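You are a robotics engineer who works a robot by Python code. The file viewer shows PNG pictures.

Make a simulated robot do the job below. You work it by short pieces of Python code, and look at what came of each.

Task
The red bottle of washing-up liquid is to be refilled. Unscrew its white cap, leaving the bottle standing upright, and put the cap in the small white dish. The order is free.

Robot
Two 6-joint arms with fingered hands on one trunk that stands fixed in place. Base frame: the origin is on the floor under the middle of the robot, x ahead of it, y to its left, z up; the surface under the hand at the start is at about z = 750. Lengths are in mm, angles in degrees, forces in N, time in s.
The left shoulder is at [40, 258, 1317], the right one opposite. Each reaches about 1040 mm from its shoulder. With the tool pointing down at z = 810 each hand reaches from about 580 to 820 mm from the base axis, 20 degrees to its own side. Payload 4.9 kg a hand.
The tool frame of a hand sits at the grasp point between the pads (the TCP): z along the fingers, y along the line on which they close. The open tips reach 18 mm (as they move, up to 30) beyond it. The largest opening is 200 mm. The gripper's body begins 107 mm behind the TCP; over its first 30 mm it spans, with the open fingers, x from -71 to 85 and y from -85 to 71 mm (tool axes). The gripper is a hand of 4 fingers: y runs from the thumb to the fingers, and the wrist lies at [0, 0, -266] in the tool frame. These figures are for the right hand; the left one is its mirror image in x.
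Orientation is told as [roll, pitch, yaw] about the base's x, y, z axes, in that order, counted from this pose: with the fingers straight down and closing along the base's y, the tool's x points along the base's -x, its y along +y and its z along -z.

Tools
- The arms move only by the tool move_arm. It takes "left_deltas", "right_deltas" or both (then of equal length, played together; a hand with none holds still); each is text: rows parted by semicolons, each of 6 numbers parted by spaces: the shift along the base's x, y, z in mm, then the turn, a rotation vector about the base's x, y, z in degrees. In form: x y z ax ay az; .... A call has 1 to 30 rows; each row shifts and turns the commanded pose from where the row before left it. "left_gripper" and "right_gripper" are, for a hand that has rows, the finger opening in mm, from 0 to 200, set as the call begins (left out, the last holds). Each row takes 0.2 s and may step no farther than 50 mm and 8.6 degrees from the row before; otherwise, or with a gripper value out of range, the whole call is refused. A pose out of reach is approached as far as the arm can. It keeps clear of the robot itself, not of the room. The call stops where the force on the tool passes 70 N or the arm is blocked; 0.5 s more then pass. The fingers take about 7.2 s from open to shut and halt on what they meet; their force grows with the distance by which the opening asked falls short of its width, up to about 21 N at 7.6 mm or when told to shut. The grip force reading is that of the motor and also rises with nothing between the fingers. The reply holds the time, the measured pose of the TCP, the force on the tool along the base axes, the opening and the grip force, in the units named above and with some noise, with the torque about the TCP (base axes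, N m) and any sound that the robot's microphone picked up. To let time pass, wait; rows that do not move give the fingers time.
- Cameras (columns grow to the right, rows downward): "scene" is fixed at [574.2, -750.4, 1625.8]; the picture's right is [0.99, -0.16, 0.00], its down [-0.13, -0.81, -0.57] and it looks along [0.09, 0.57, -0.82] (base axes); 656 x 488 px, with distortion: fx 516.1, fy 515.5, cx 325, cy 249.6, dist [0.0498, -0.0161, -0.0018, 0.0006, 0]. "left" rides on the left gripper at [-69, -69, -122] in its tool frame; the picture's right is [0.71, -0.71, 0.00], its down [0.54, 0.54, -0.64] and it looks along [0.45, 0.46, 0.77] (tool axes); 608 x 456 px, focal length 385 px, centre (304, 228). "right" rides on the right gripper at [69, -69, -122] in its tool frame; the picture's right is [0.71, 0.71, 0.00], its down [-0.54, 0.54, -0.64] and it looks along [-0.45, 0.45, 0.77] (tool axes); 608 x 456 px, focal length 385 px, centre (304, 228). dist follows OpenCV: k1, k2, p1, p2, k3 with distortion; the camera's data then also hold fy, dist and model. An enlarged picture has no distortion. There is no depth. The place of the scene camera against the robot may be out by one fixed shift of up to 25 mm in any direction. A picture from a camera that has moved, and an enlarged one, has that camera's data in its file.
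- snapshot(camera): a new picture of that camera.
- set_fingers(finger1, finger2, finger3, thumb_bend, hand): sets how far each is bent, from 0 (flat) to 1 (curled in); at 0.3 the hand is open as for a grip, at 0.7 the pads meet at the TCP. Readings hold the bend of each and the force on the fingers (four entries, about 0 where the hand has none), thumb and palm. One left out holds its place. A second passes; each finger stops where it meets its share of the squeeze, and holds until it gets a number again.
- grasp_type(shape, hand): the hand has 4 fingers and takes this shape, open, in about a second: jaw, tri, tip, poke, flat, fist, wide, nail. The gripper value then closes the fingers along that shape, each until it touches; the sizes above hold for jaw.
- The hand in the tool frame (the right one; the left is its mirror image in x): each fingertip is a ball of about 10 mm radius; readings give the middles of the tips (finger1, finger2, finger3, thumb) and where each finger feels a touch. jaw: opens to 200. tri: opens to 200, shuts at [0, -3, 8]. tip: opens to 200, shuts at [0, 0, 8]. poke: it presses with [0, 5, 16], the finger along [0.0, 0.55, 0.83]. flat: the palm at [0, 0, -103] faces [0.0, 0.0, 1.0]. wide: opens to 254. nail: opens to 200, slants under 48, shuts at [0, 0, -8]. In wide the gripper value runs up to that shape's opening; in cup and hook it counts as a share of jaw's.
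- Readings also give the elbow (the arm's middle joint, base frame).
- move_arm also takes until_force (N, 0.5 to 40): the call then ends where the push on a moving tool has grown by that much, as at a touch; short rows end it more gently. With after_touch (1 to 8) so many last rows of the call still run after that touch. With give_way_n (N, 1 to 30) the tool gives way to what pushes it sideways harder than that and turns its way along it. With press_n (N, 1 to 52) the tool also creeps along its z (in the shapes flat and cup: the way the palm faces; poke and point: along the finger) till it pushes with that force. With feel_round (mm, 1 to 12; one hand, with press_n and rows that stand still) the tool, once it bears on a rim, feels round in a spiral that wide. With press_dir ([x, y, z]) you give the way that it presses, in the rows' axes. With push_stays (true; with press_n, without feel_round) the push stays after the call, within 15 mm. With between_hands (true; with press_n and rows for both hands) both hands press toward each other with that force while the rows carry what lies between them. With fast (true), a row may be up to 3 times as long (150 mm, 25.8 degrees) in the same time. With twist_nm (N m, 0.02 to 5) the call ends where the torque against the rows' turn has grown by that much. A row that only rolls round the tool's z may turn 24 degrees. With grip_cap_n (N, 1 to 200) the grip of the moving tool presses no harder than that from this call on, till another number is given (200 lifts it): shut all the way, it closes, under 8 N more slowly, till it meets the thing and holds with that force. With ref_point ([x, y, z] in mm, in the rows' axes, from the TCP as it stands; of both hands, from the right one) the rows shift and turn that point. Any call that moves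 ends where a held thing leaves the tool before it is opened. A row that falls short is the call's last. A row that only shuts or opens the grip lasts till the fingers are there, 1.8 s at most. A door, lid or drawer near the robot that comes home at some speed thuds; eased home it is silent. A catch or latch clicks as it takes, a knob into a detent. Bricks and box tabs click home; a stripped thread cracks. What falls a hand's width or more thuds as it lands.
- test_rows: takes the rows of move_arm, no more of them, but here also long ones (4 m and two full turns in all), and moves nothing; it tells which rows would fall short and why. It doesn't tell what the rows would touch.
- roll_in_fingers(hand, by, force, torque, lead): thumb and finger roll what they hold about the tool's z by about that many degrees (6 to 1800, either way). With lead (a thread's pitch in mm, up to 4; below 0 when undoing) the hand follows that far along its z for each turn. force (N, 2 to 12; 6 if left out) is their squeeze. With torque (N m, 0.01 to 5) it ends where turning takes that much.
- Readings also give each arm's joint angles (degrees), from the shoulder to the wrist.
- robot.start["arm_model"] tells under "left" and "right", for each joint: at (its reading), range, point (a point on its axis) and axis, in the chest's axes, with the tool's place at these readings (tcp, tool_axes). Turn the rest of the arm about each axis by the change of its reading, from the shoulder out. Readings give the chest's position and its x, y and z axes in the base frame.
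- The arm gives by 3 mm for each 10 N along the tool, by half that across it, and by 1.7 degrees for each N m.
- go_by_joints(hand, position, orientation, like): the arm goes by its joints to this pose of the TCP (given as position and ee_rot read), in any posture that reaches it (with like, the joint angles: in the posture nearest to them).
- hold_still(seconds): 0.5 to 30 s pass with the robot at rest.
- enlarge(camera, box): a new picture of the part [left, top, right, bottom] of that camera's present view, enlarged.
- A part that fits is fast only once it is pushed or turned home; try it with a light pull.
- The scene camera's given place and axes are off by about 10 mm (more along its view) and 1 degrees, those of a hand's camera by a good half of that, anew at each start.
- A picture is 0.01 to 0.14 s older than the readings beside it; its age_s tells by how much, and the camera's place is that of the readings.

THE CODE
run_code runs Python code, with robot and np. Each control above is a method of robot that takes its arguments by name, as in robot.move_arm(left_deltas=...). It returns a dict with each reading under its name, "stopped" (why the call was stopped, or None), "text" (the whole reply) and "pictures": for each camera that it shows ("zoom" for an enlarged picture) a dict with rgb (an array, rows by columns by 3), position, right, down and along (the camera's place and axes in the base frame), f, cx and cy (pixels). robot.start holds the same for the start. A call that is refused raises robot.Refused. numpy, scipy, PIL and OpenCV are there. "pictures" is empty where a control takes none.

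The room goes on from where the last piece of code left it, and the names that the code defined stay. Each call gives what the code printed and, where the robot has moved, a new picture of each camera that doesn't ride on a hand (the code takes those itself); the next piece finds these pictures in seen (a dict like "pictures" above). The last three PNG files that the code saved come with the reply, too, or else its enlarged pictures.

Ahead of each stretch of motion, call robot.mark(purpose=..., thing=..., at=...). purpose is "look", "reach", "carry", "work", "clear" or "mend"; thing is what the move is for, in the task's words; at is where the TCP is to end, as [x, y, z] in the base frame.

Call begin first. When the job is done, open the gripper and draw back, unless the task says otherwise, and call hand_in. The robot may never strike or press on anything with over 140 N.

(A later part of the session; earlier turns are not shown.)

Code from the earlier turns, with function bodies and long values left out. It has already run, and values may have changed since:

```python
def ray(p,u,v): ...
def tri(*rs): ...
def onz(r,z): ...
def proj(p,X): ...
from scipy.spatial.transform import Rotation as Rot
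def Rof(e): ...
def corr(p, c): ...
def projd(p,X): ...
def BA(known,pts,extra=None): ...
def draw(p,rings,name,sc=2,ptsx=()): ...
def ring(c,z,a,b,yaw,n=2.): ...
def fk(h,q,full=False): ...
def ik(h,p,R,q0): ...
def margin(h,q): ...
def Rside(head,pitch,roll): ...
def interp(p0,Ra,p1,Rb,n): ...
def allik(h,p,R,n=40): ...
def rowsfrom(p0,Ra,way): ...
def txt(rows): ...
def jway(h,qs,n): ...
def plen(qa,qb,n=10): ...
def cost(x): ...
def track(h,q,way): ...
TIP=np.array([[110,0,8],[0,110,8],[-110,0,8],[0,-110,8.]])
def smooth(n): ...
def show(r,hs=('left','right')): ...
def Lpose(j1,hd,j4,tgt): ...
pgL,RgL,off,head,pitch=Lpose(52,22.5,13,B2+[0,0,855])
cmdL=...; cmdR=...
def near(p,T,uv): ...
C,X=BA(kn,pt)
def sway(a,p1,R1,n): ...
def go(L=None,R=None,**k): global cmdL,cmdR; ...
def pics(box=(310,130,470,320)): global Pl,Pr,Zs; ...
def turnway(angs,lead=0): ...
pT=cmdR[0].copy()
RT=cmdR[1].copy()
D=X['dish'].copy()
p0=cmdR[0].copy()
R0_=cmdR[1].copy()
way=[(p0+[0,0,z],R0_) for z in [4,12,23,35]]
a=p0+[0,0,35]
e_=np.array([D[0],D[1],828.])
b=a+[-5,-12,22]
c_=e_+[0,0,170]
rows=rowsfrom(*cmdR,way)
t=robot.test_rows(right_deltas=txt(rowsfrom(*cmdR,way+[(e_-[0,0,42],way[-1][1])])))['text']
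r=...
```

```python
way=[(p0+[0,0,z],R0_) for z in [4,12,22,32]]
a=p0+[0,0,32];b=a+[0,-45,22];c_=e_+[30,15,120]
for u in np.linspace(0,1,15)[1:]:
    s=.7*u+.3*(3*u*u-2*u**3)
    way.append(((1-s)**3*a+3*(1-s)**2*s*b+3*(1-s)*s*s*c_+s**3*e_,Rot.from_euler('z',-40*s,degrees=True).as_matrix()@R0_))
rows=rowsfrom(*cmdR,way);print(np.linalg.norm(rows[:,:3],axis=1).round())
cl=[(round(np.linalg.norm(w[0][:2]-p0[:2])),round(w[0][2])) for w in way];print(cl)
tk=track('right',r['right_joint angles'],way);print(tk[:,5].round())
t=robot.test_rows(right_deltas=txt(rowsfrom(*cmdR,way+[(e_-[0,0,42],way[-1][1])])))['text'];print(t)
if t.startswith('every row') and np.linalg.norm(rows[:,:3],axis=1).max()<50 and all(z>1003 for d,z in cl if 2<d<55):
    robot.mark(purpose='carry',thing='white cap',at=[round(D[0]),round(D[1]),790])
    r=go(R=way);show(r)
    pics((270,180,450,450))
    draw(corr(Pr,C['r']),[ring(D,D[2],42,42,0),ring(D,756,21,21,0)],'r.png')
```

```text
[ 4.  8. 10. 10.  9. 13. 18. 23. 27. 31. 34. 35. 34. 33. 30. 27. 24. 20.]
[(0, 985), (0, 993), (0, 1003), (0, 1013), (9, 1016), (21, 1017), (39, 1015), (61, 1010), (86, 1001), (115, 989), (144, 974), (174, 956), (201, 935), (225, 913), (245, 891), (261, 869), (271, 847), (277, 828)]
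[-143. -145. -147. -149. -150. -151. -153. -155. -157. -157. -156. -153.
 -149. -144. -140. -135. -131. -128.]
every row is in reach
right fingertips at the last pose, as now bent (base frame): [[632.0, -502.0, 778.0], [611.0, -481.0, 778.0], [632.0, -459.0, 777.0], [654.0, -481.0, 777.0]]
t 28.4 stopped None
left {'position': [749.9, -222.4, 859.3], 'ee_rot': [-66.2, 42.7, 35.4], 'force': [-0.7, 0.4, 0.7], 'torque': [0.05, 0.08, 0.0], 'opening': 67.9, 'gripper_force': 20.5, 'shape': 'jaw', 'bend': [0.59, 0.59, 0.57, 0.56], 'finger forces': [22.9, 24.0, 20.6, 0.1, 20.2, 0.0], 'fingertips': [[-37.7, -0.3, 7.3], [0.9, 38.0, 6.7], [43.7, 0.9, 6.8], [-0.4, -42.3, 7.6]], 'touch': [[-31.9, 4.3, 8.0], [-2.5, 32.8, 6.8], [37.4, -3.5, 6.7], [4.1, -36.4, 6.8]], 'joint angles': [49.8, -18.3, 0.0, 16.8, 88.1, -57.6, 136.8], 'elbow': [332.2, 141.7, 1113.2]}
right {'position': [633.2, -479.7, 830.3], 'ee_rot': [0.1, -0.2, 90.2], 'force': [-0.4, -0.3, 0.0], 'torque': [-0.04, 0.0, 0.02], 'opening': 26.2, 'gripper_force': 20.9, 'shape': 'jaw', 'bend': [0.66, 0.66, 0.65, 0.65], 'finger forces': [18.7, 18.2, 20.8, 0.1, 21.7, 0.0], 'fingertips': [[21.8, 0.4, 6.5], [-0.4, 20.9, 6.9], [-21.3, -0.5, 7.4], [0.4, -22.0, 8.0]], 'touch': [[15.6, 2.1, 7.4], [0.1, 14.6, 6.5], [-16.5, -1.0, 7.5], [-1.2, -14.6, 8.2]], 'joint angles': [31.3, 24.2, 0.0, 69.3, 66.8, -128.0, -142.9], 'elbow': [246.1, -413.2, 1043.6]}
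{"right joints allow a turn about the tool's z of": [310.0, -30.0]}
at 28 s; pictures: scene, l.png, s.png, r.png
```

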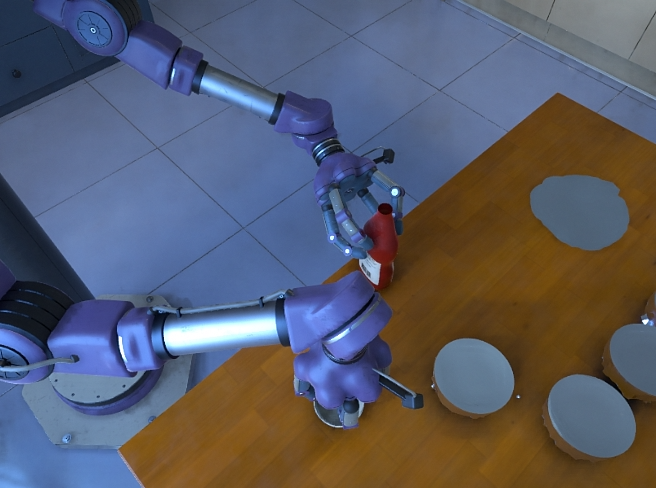

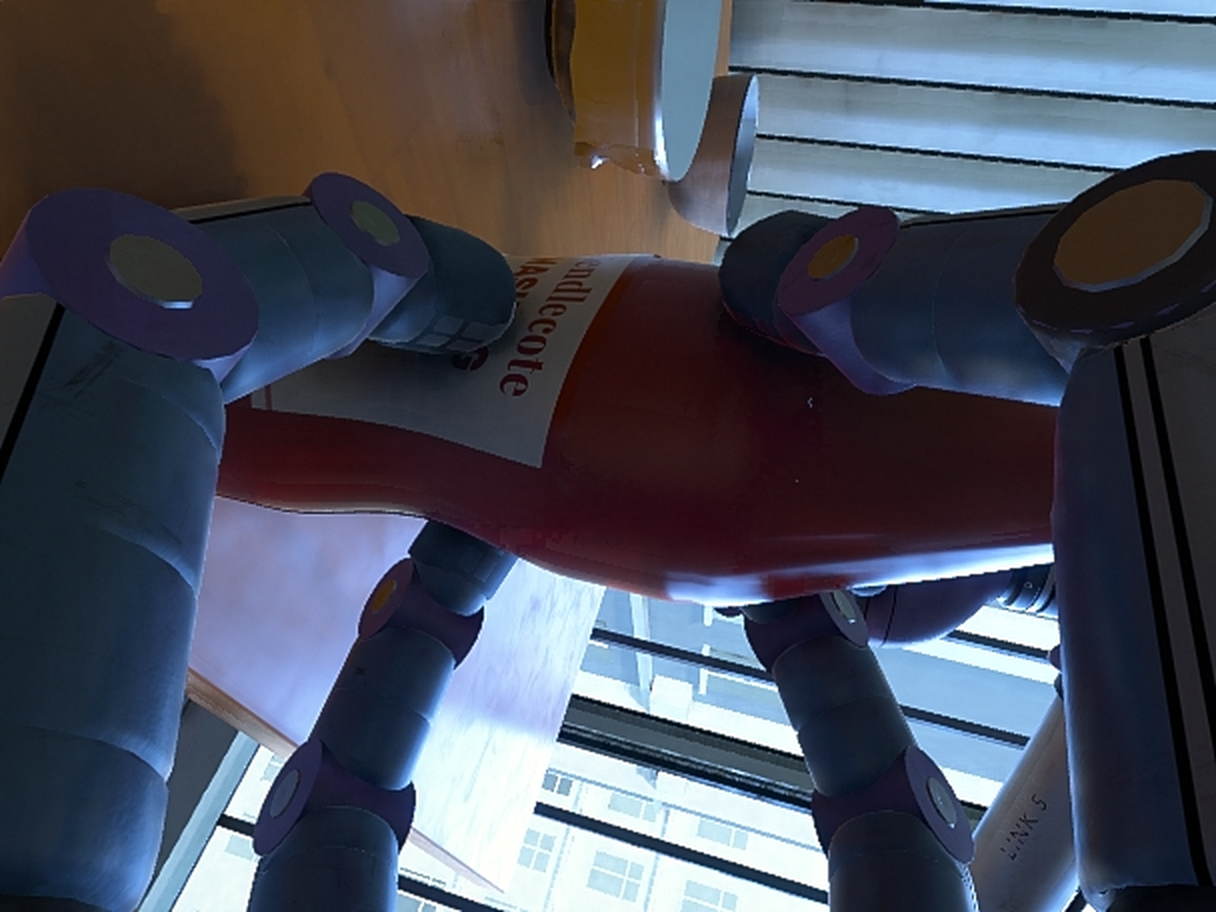

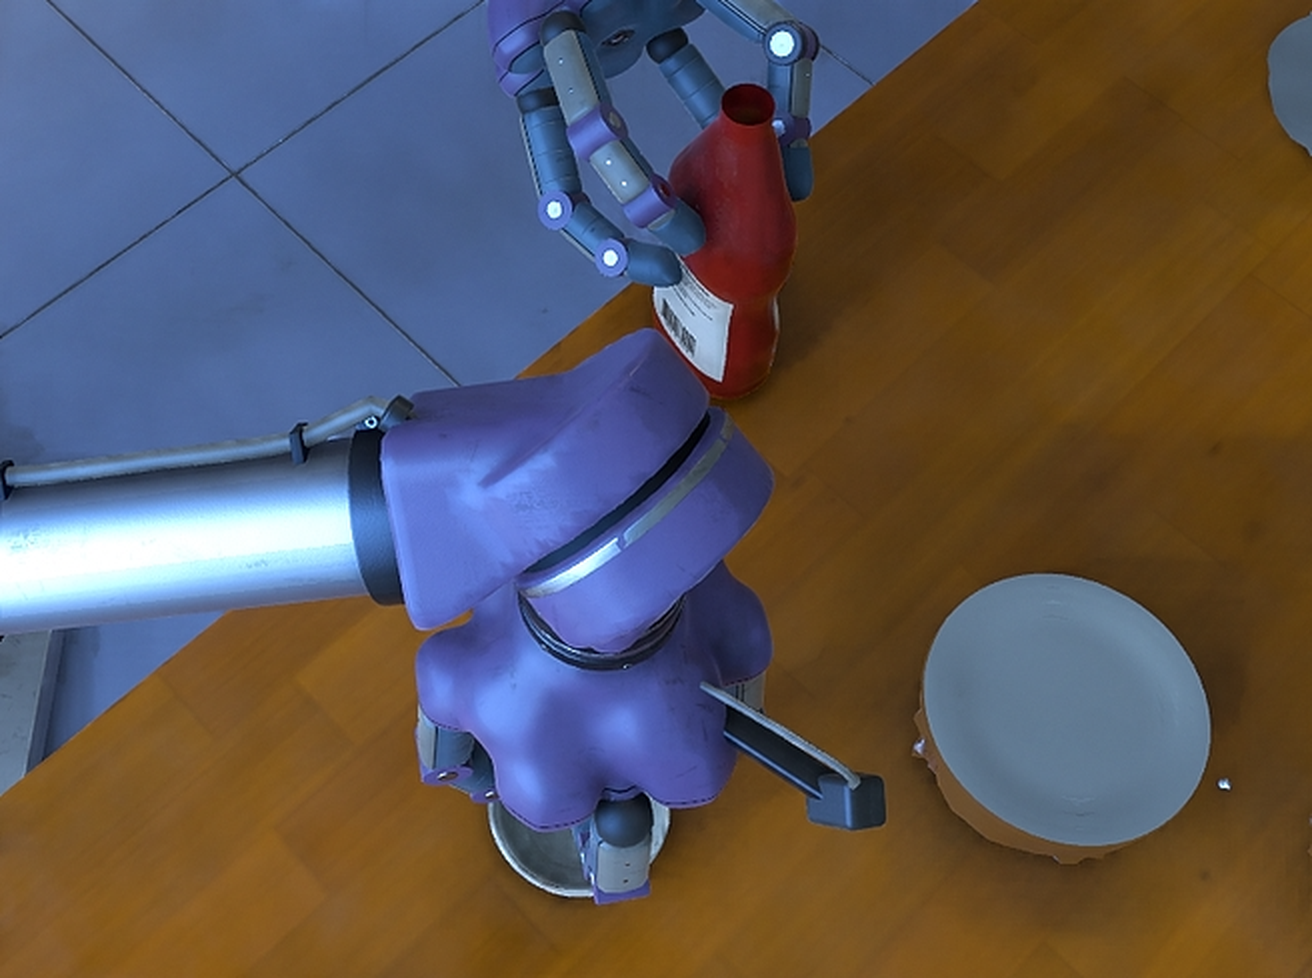

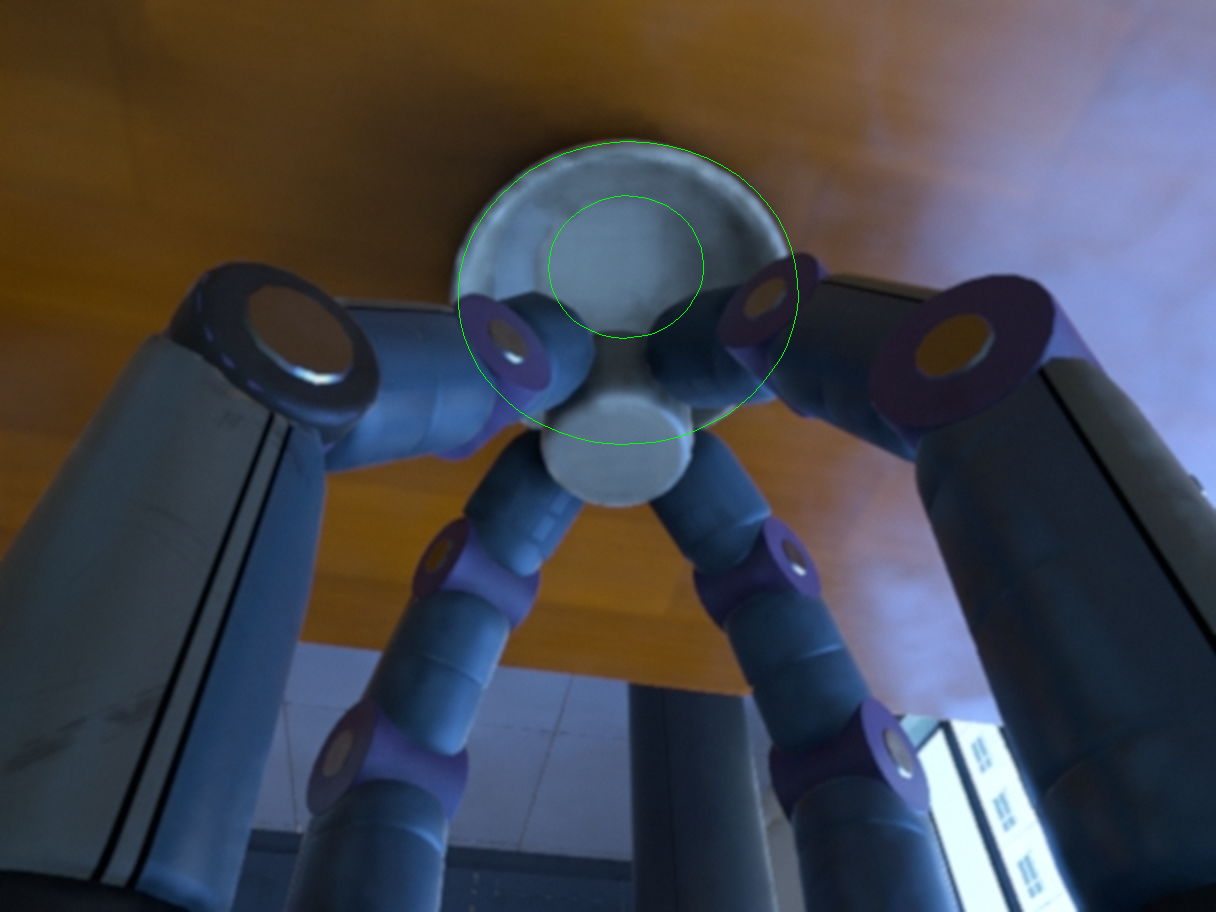

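```python
robot.mark(purpose='carry',thing='white cap',at=[633,-480,790])
p0=cmdR[0].copy();R0_=cmdR[1]
way=[(p0-[0,0,z],R0_) for z in [5,10,15,20,25,30,34,37,39,40.5]]
r=go(L=[cmdL]*len(way),R=way,left_gripper=130,until_force=1.5);show(r)
pics((270,180,450,450))
draw(corr(Pr,C['r']),[ring(D,D[2],42,42,0)],'r.png')
```

```text
t 31.0 stopped None
left {'position': [749.8, -222.4, 859.4], 'ee_rot': [-66.5, 42.7, 35.3], 'force': [0.3, -0.3, -0.1], 'torque': [0.0, -0.04, -0.04], 'opening': 129.3, 'gripper_force': 0.0, 'shape': 'jaw', 'bend': [0.44, 0.44, 0.44, 0.44], 'finger forces': [0.0, 0.0, 0.0, 0.0, 0.0, 0.0], 'fingertips': [[-75.2, -0.6, 7.7], [0.2, 75.3, 7.4], [74.5, 0.3, 7.6], [-0.6, -75.5, 7.6]], 'joint angles': [49.8, -18.2, 0.0, 16.8, 88.4, -57.7, 136.5], 'elbow': [332.2, 141.7, 1113.2]}
right {'position': [633.1, -480.3, 786.9], 'ee_rot': [0.1, -0.2, 90.2], 'force': [0.0, -1.0, 0.2], 'torque': [0.0, 0.0, -0.02], 'opening': 25.9, 'gripper_force': 21.0, 'shape': 'jaw', 'bend': [0.66, 0.66, 0.65, 0.65], 'finger forces': [18.5, 18.2, 20.6, 0.0, 21.1, 0.0], 'fingertips': [[21.8, 0.4, 6.5], [-0.4, 20.9, 6.9], [-21.3, -0.5, 7.4], [0.4, -22.0, 8.0]], 'touch': [[15.1, 1.3, 7.3], [0.3, 15.5, 7.1], [-16.3, -0.9, 8.0], [0.0, -15.2, 8.4]], 'joint angles': [30.3, 23.0, 0.0, 64.7, 60.6, -119.5, -149.2], 'elbow': [244.5, -403.4, 1039.3]}
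{"left joints allow a turn about the tool's z of": [310.0, -40.0], "right joints allow a turn about the tool's z of": [320.0, -20.0]}
at 31 s; pictures: scene, l.png, s.png, r.png
```

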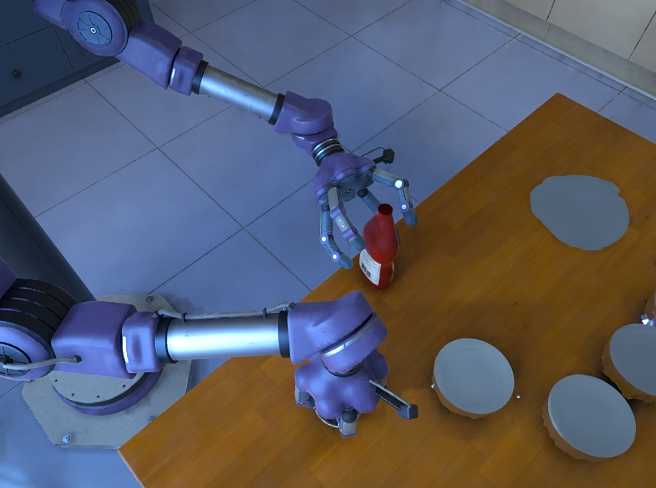

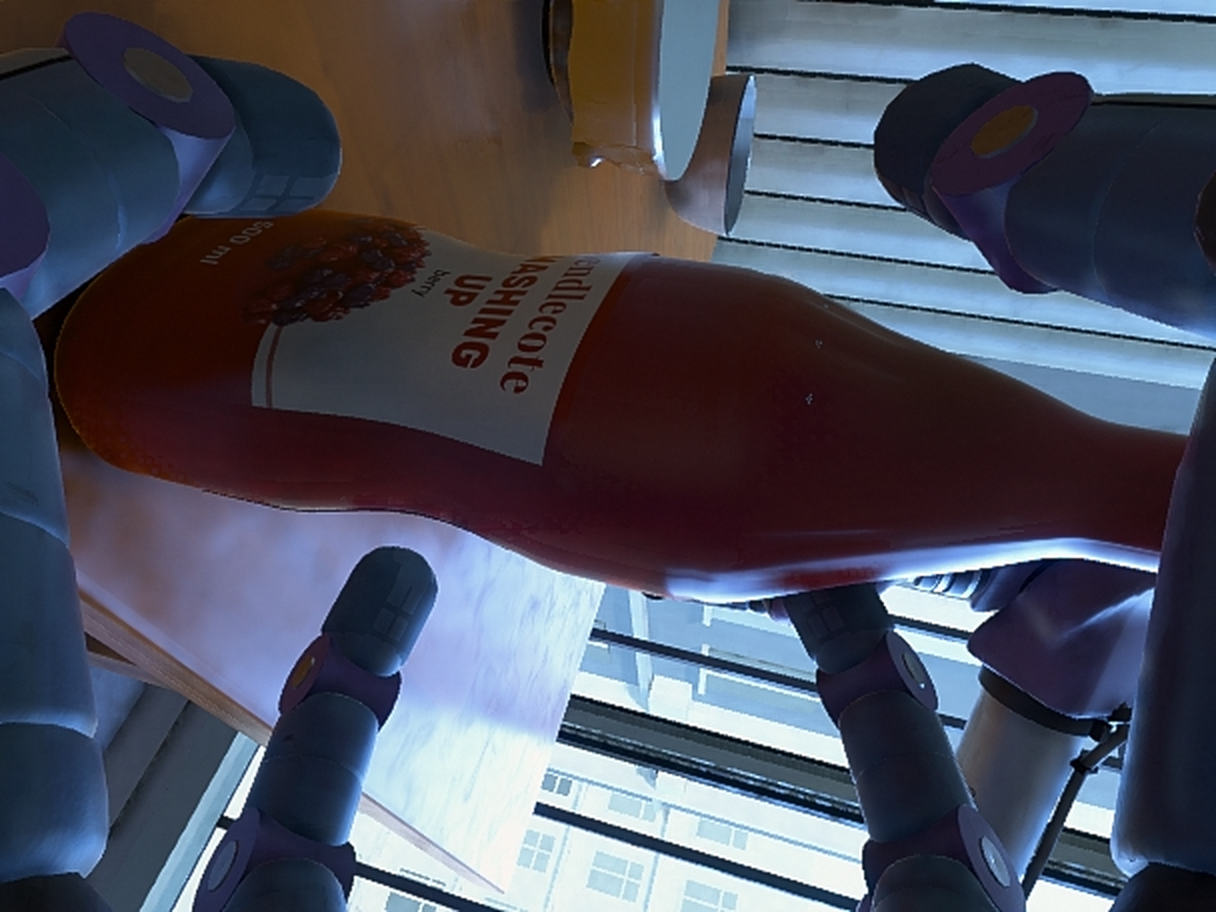

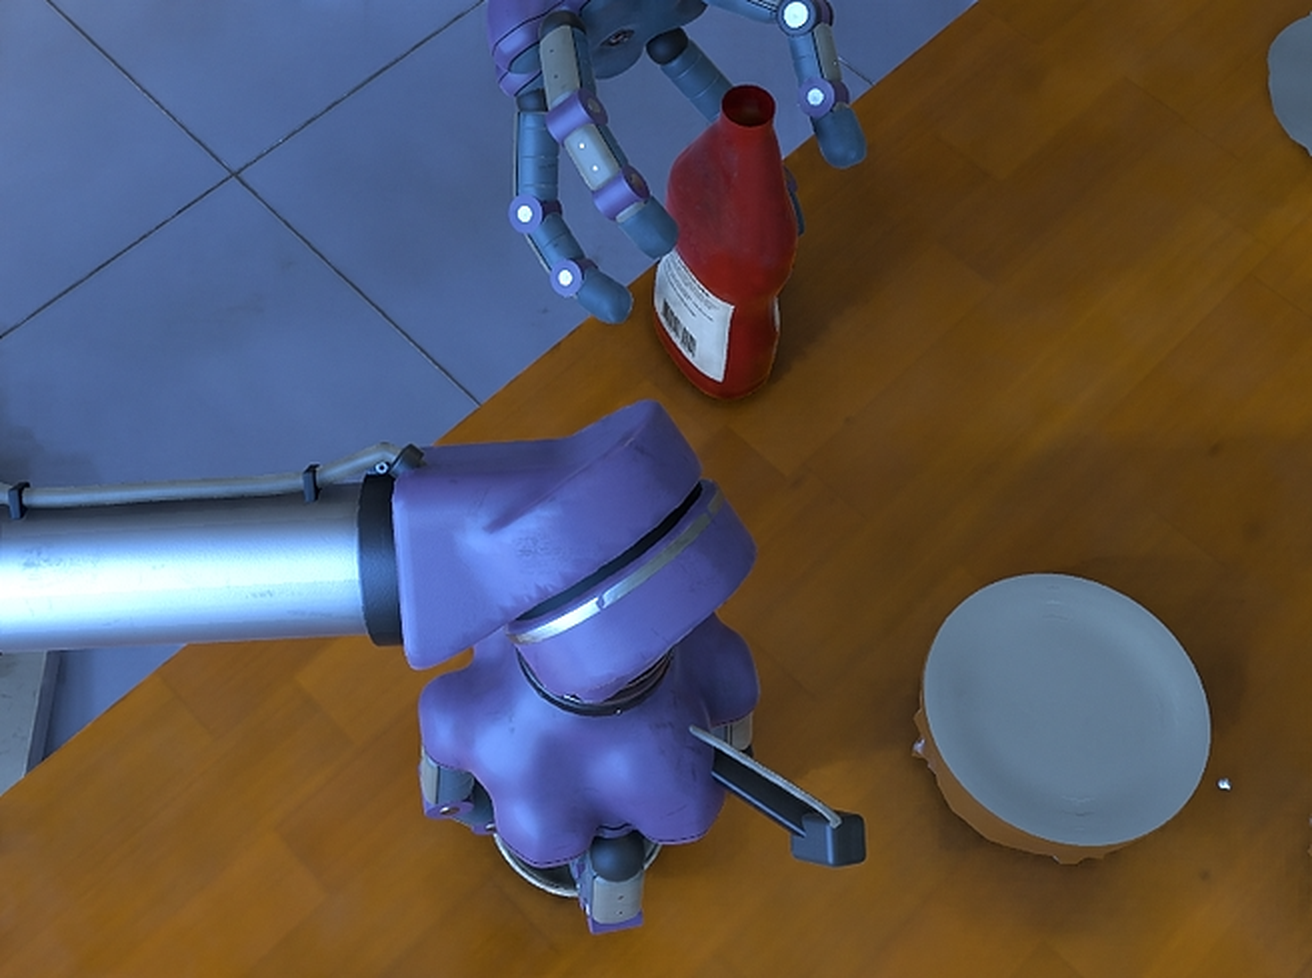

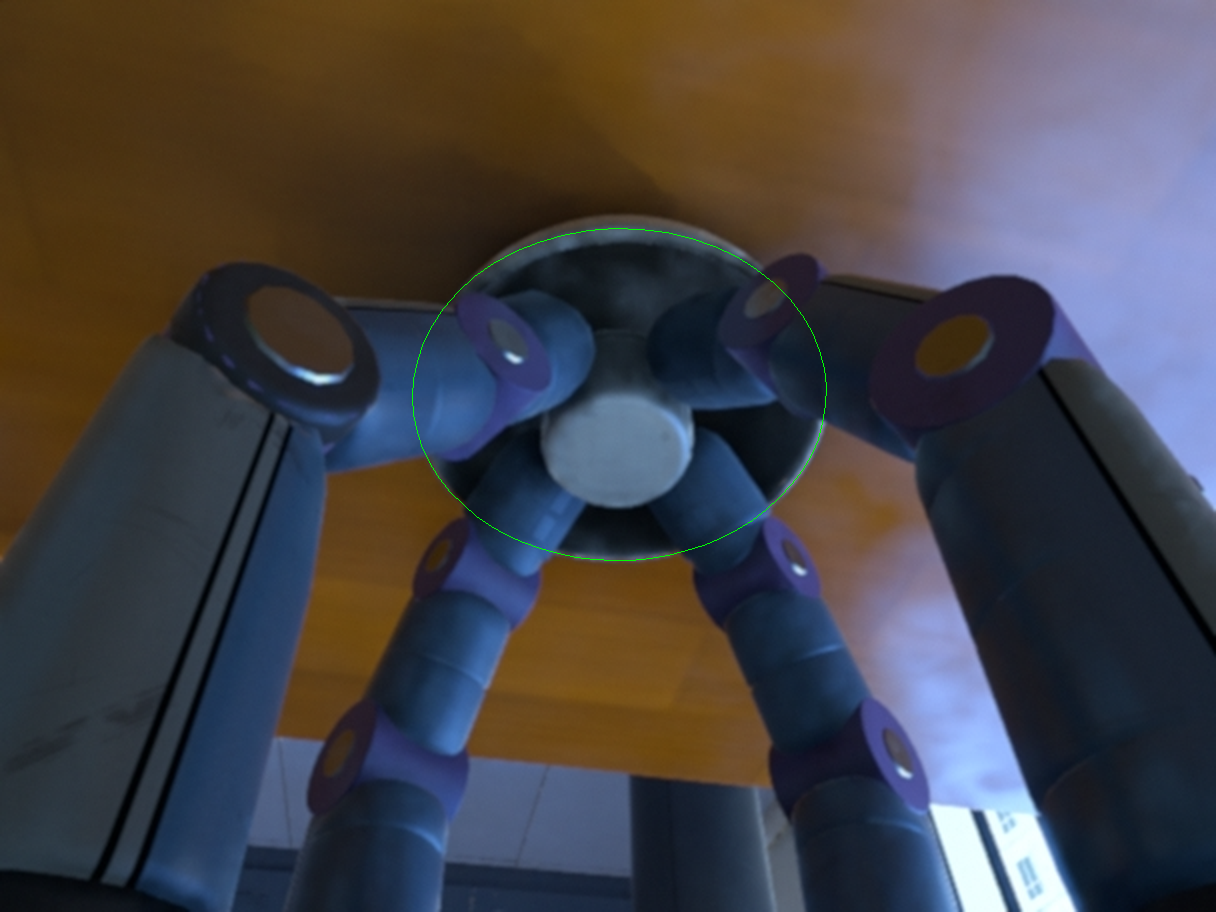

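```python
p0=cmdR[0].copy();R0_=cmdR[1]
pl0=cmdL[0].copy();n=10
wl=[]
for s in smooth(n):
    wl.append((pl0+np.array([0,135,0])*s+np.array([10,0,25])*s*s,RgL))
wr=sway((p0+[0,0,2.5],R0_),p0+[0,0,140],R0_,n)
t=robot.test_rows(left_deltas=txt(rowsfrom(*cmdL,wl)),right_deltas=txt(rowsfrom(*cmdR,wr)))['text'];print(t)
# clearance of the left tips from the bottle along the way out
bc=np.array([754.5,-234,0]);rg=ring(bc,0,41,26,20,2.5)[:,:2]
print([round(min(np.linalg.norm(rg-(RgL@tp+w[0])[:2],axis=1).min() for tp in TIP*[75/110,75/110,1])-10) for w in wl])
if t.startswith('every row'):
    robot.mark(purpose='clear',thing='white cap and red bottle',at=wr[-1][0].round().tolist())
    r=go(R=[(p0+[0,0,z],R0_) for z in [1,2,2.5,2.5]],right_gripper=35);show(r,['right'])
    if max(r['right_finger forces'])<3:
        r=go(L=wl,R=wr,left_gripper=170,right_gripper=90);show(r)
    pics((270,180,450,450))
```

```text
every row is in reach
left fingertips at the last pose, as now bent (base frame): [[809.0, -62.0, 832.0], [708.0, -96.0, 832.0], [718.0, -125.0, 934.0], [819.0, -91.0, 933.0]]
right fingertips at the last pose, as now bent (base frame): [[632.0, -502.0, 920.0], [611.0, -481.0, 920.0], [632.0, -459.0, 919.0], [654.0, -481.0, 919.0]]
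[13, 8, 5, 5, 10, 20, 33, 45, 55, 64]
t 33.0 stopped None
right {'position': [632.3, -480.8, 789.4], 'ee_rot': [0.1, -0.2, 90.2], 'force': [-1.1, 0.7, 2.2], 'torque': [0.03, 0.0, -0.01], 'opening': 34.2, 'gripper_force': 0.0, 'shape': 'jaw', 'bend': [0.64, 0.63, 0.63, 0.63], 'finger forces': [0.6, 0.0, 0.7, 0.0, 0.0, 0.1], 'fingertips': [[25.2, -1.5, 8.3], [0.5, 25.7, 7.9], [-26.2, -0.8, 7.2], [0.3, -27.2, 8.4]], 'touch': [[37.3, -0.8, 9.1], None, [-39.2, -0.8, 9.7], None], 'joint angles': [30.4, 23.1, 0.0, 65.0, 60.9, -119.9, -148.9], 'elbow': [244.5, -403.4, 1039.3]}
{"right joints allow a turn about the tool's z of": [320.0, -20.0]}
t 35.5 stopped None
left {'position': [761.7, -85.1, 884.0], 'ee_rot': [-66.4, 42.7, 35.3], 'force': [-0.9, 1.3, -0.3], 'torque': [0.01, 0.0, 0.0], 'opening': 168.5, 'gripper_force': 0.0, 'shape': 'jaw', 'bend': [0.36, 0.36, 0.36, 0.36], 'finger forces': [0.0, 0.0, 0.0, 0.0, 0.1, 0.1], 'fingertips': [[-94.4, 0.4, 8.4], [0.2, 93.7, 8.6], [93.8, -0.4, 8.9], [-0.5, -94.9, 7.9]], 'joint angles': [37.7, -8.8, 0.0, 44.8, 88.5, -75.4, 156.5], 'elbow': [291.5, 200.4, 1042.5]}
right {'position': [632.0, -480.6, 926.8], 'ee_rot': [0.0, -0.1, 90.2], 'force': [0.4, -0.3, -0.6], 'torque': [0.02, -0.02, 0.05], 'opening': 92.0, 'gripper_force': 0.0, 'shape': 'jaw', 'bend': [0.52, 0.52, 0.52, 0.52], 'finger forces': [0.1, 0.0, 0.0, 0.0, 0.0, 0.0], 'fingertips': [[54.8, -0.1, 9.1], [0.2, 56.6, 8.0], [-55.2, -0.2, 8.5], [0.0, -54.9, 8.4]], 'joint angles': [35.1, 26.8, 0.0, 76.9, 85.2, -149.5, -125.1], 'elbow': [254.6, -424.6, 1065.7]}
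{"left joints allow a turn about the tool's z of": [330.0, -10.0], "right joints allow a turn about the tool's z of": [290.0, -40.0]}
at 35 s; pictures: scene, l.png, r.png, s.png
```

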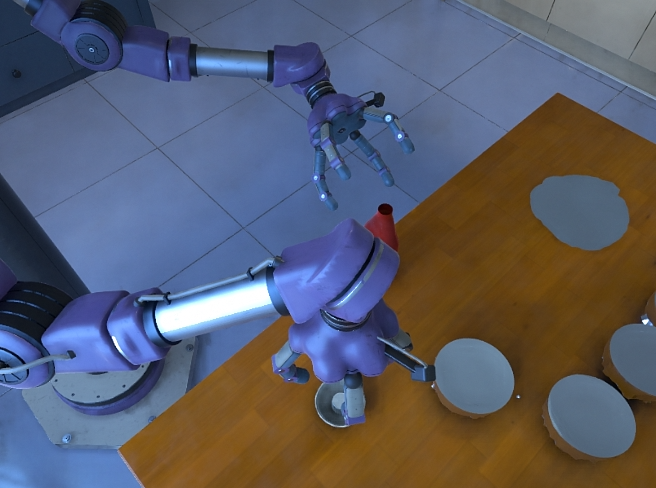

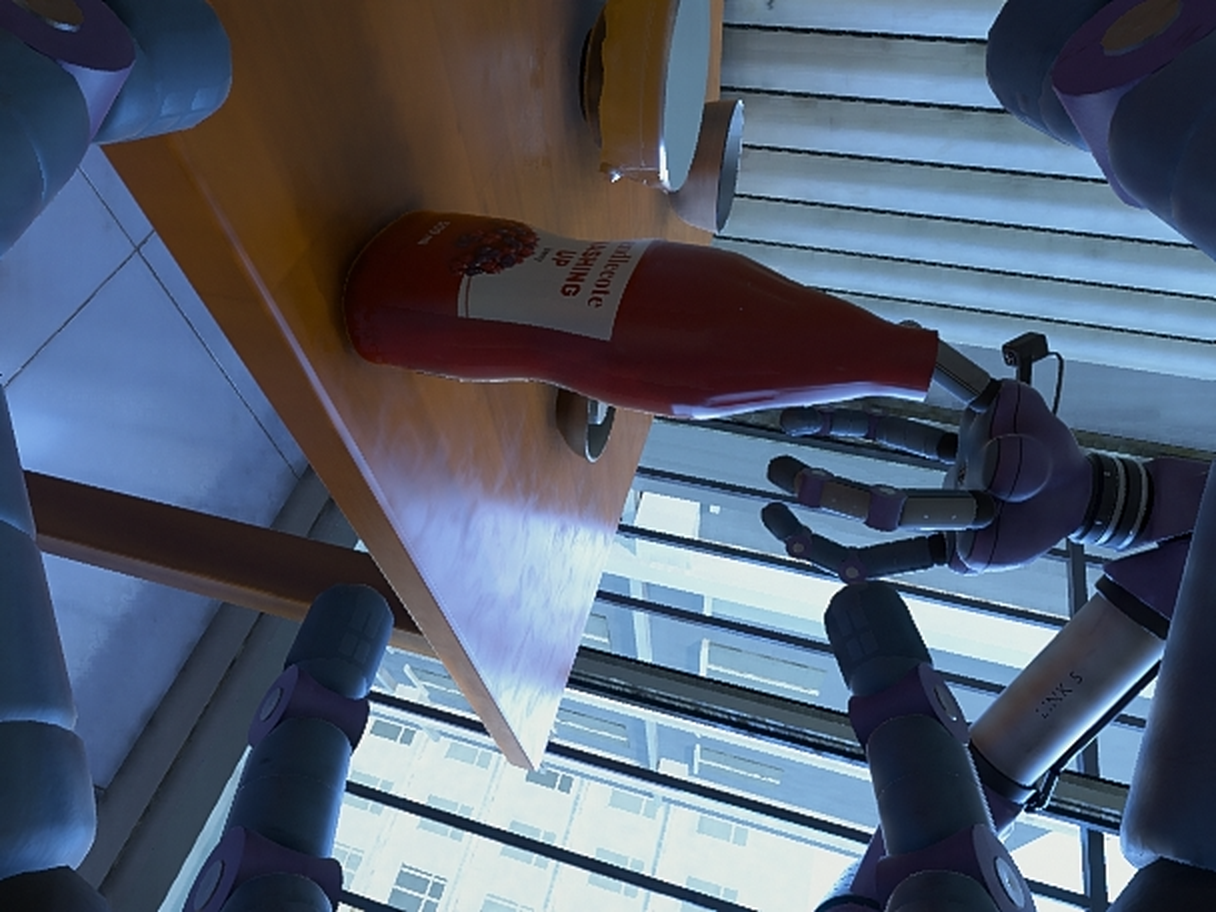

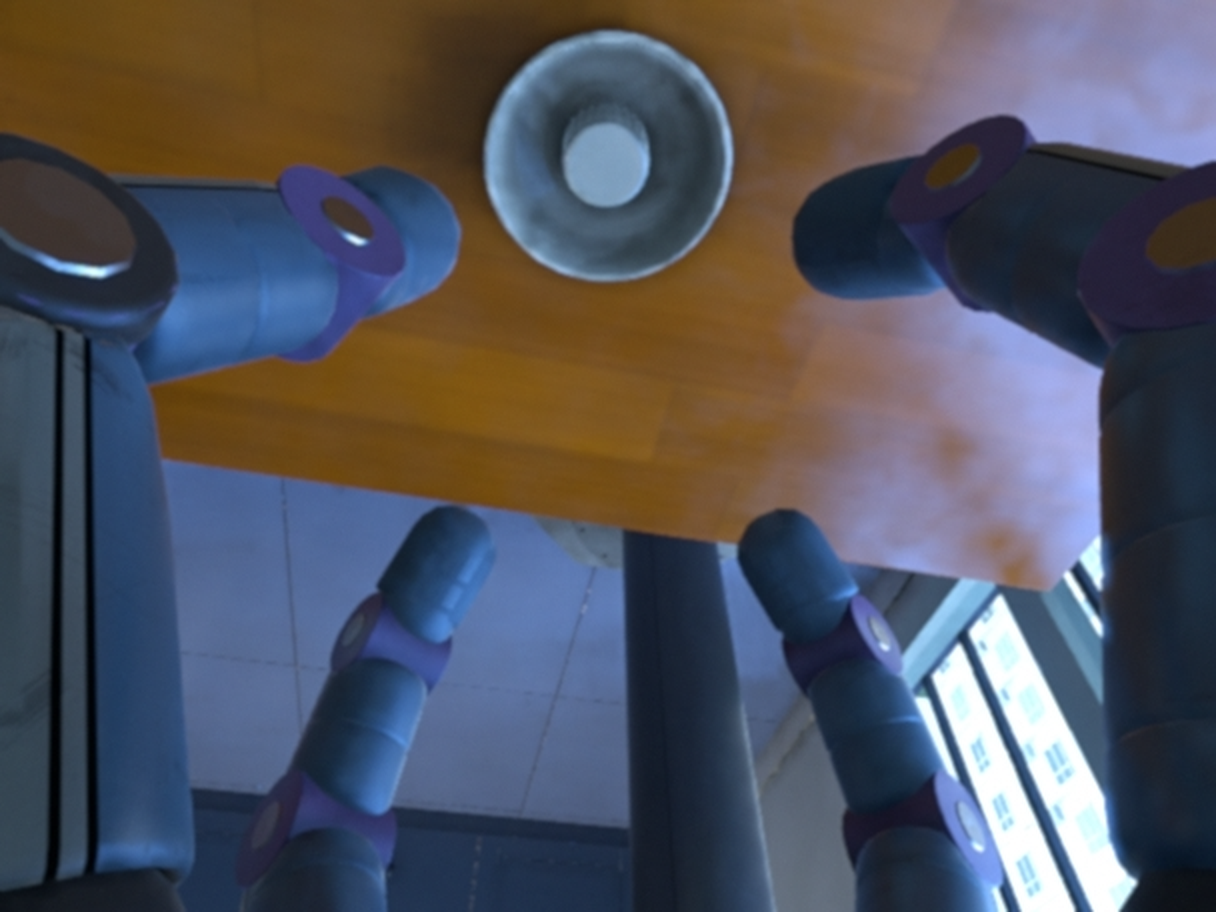

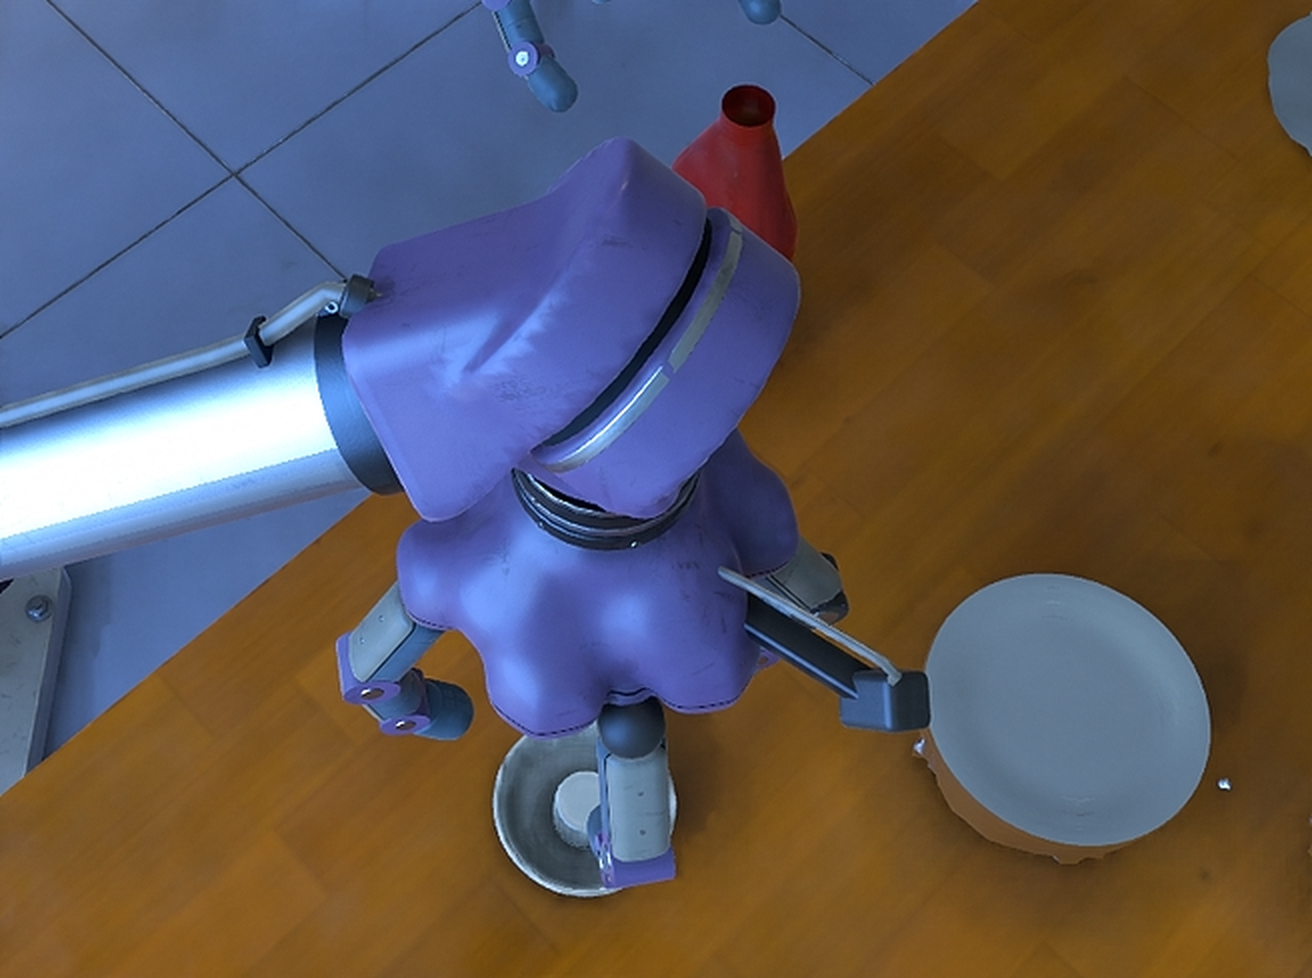

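Request:
hand_in()

```text
Handed in.
```

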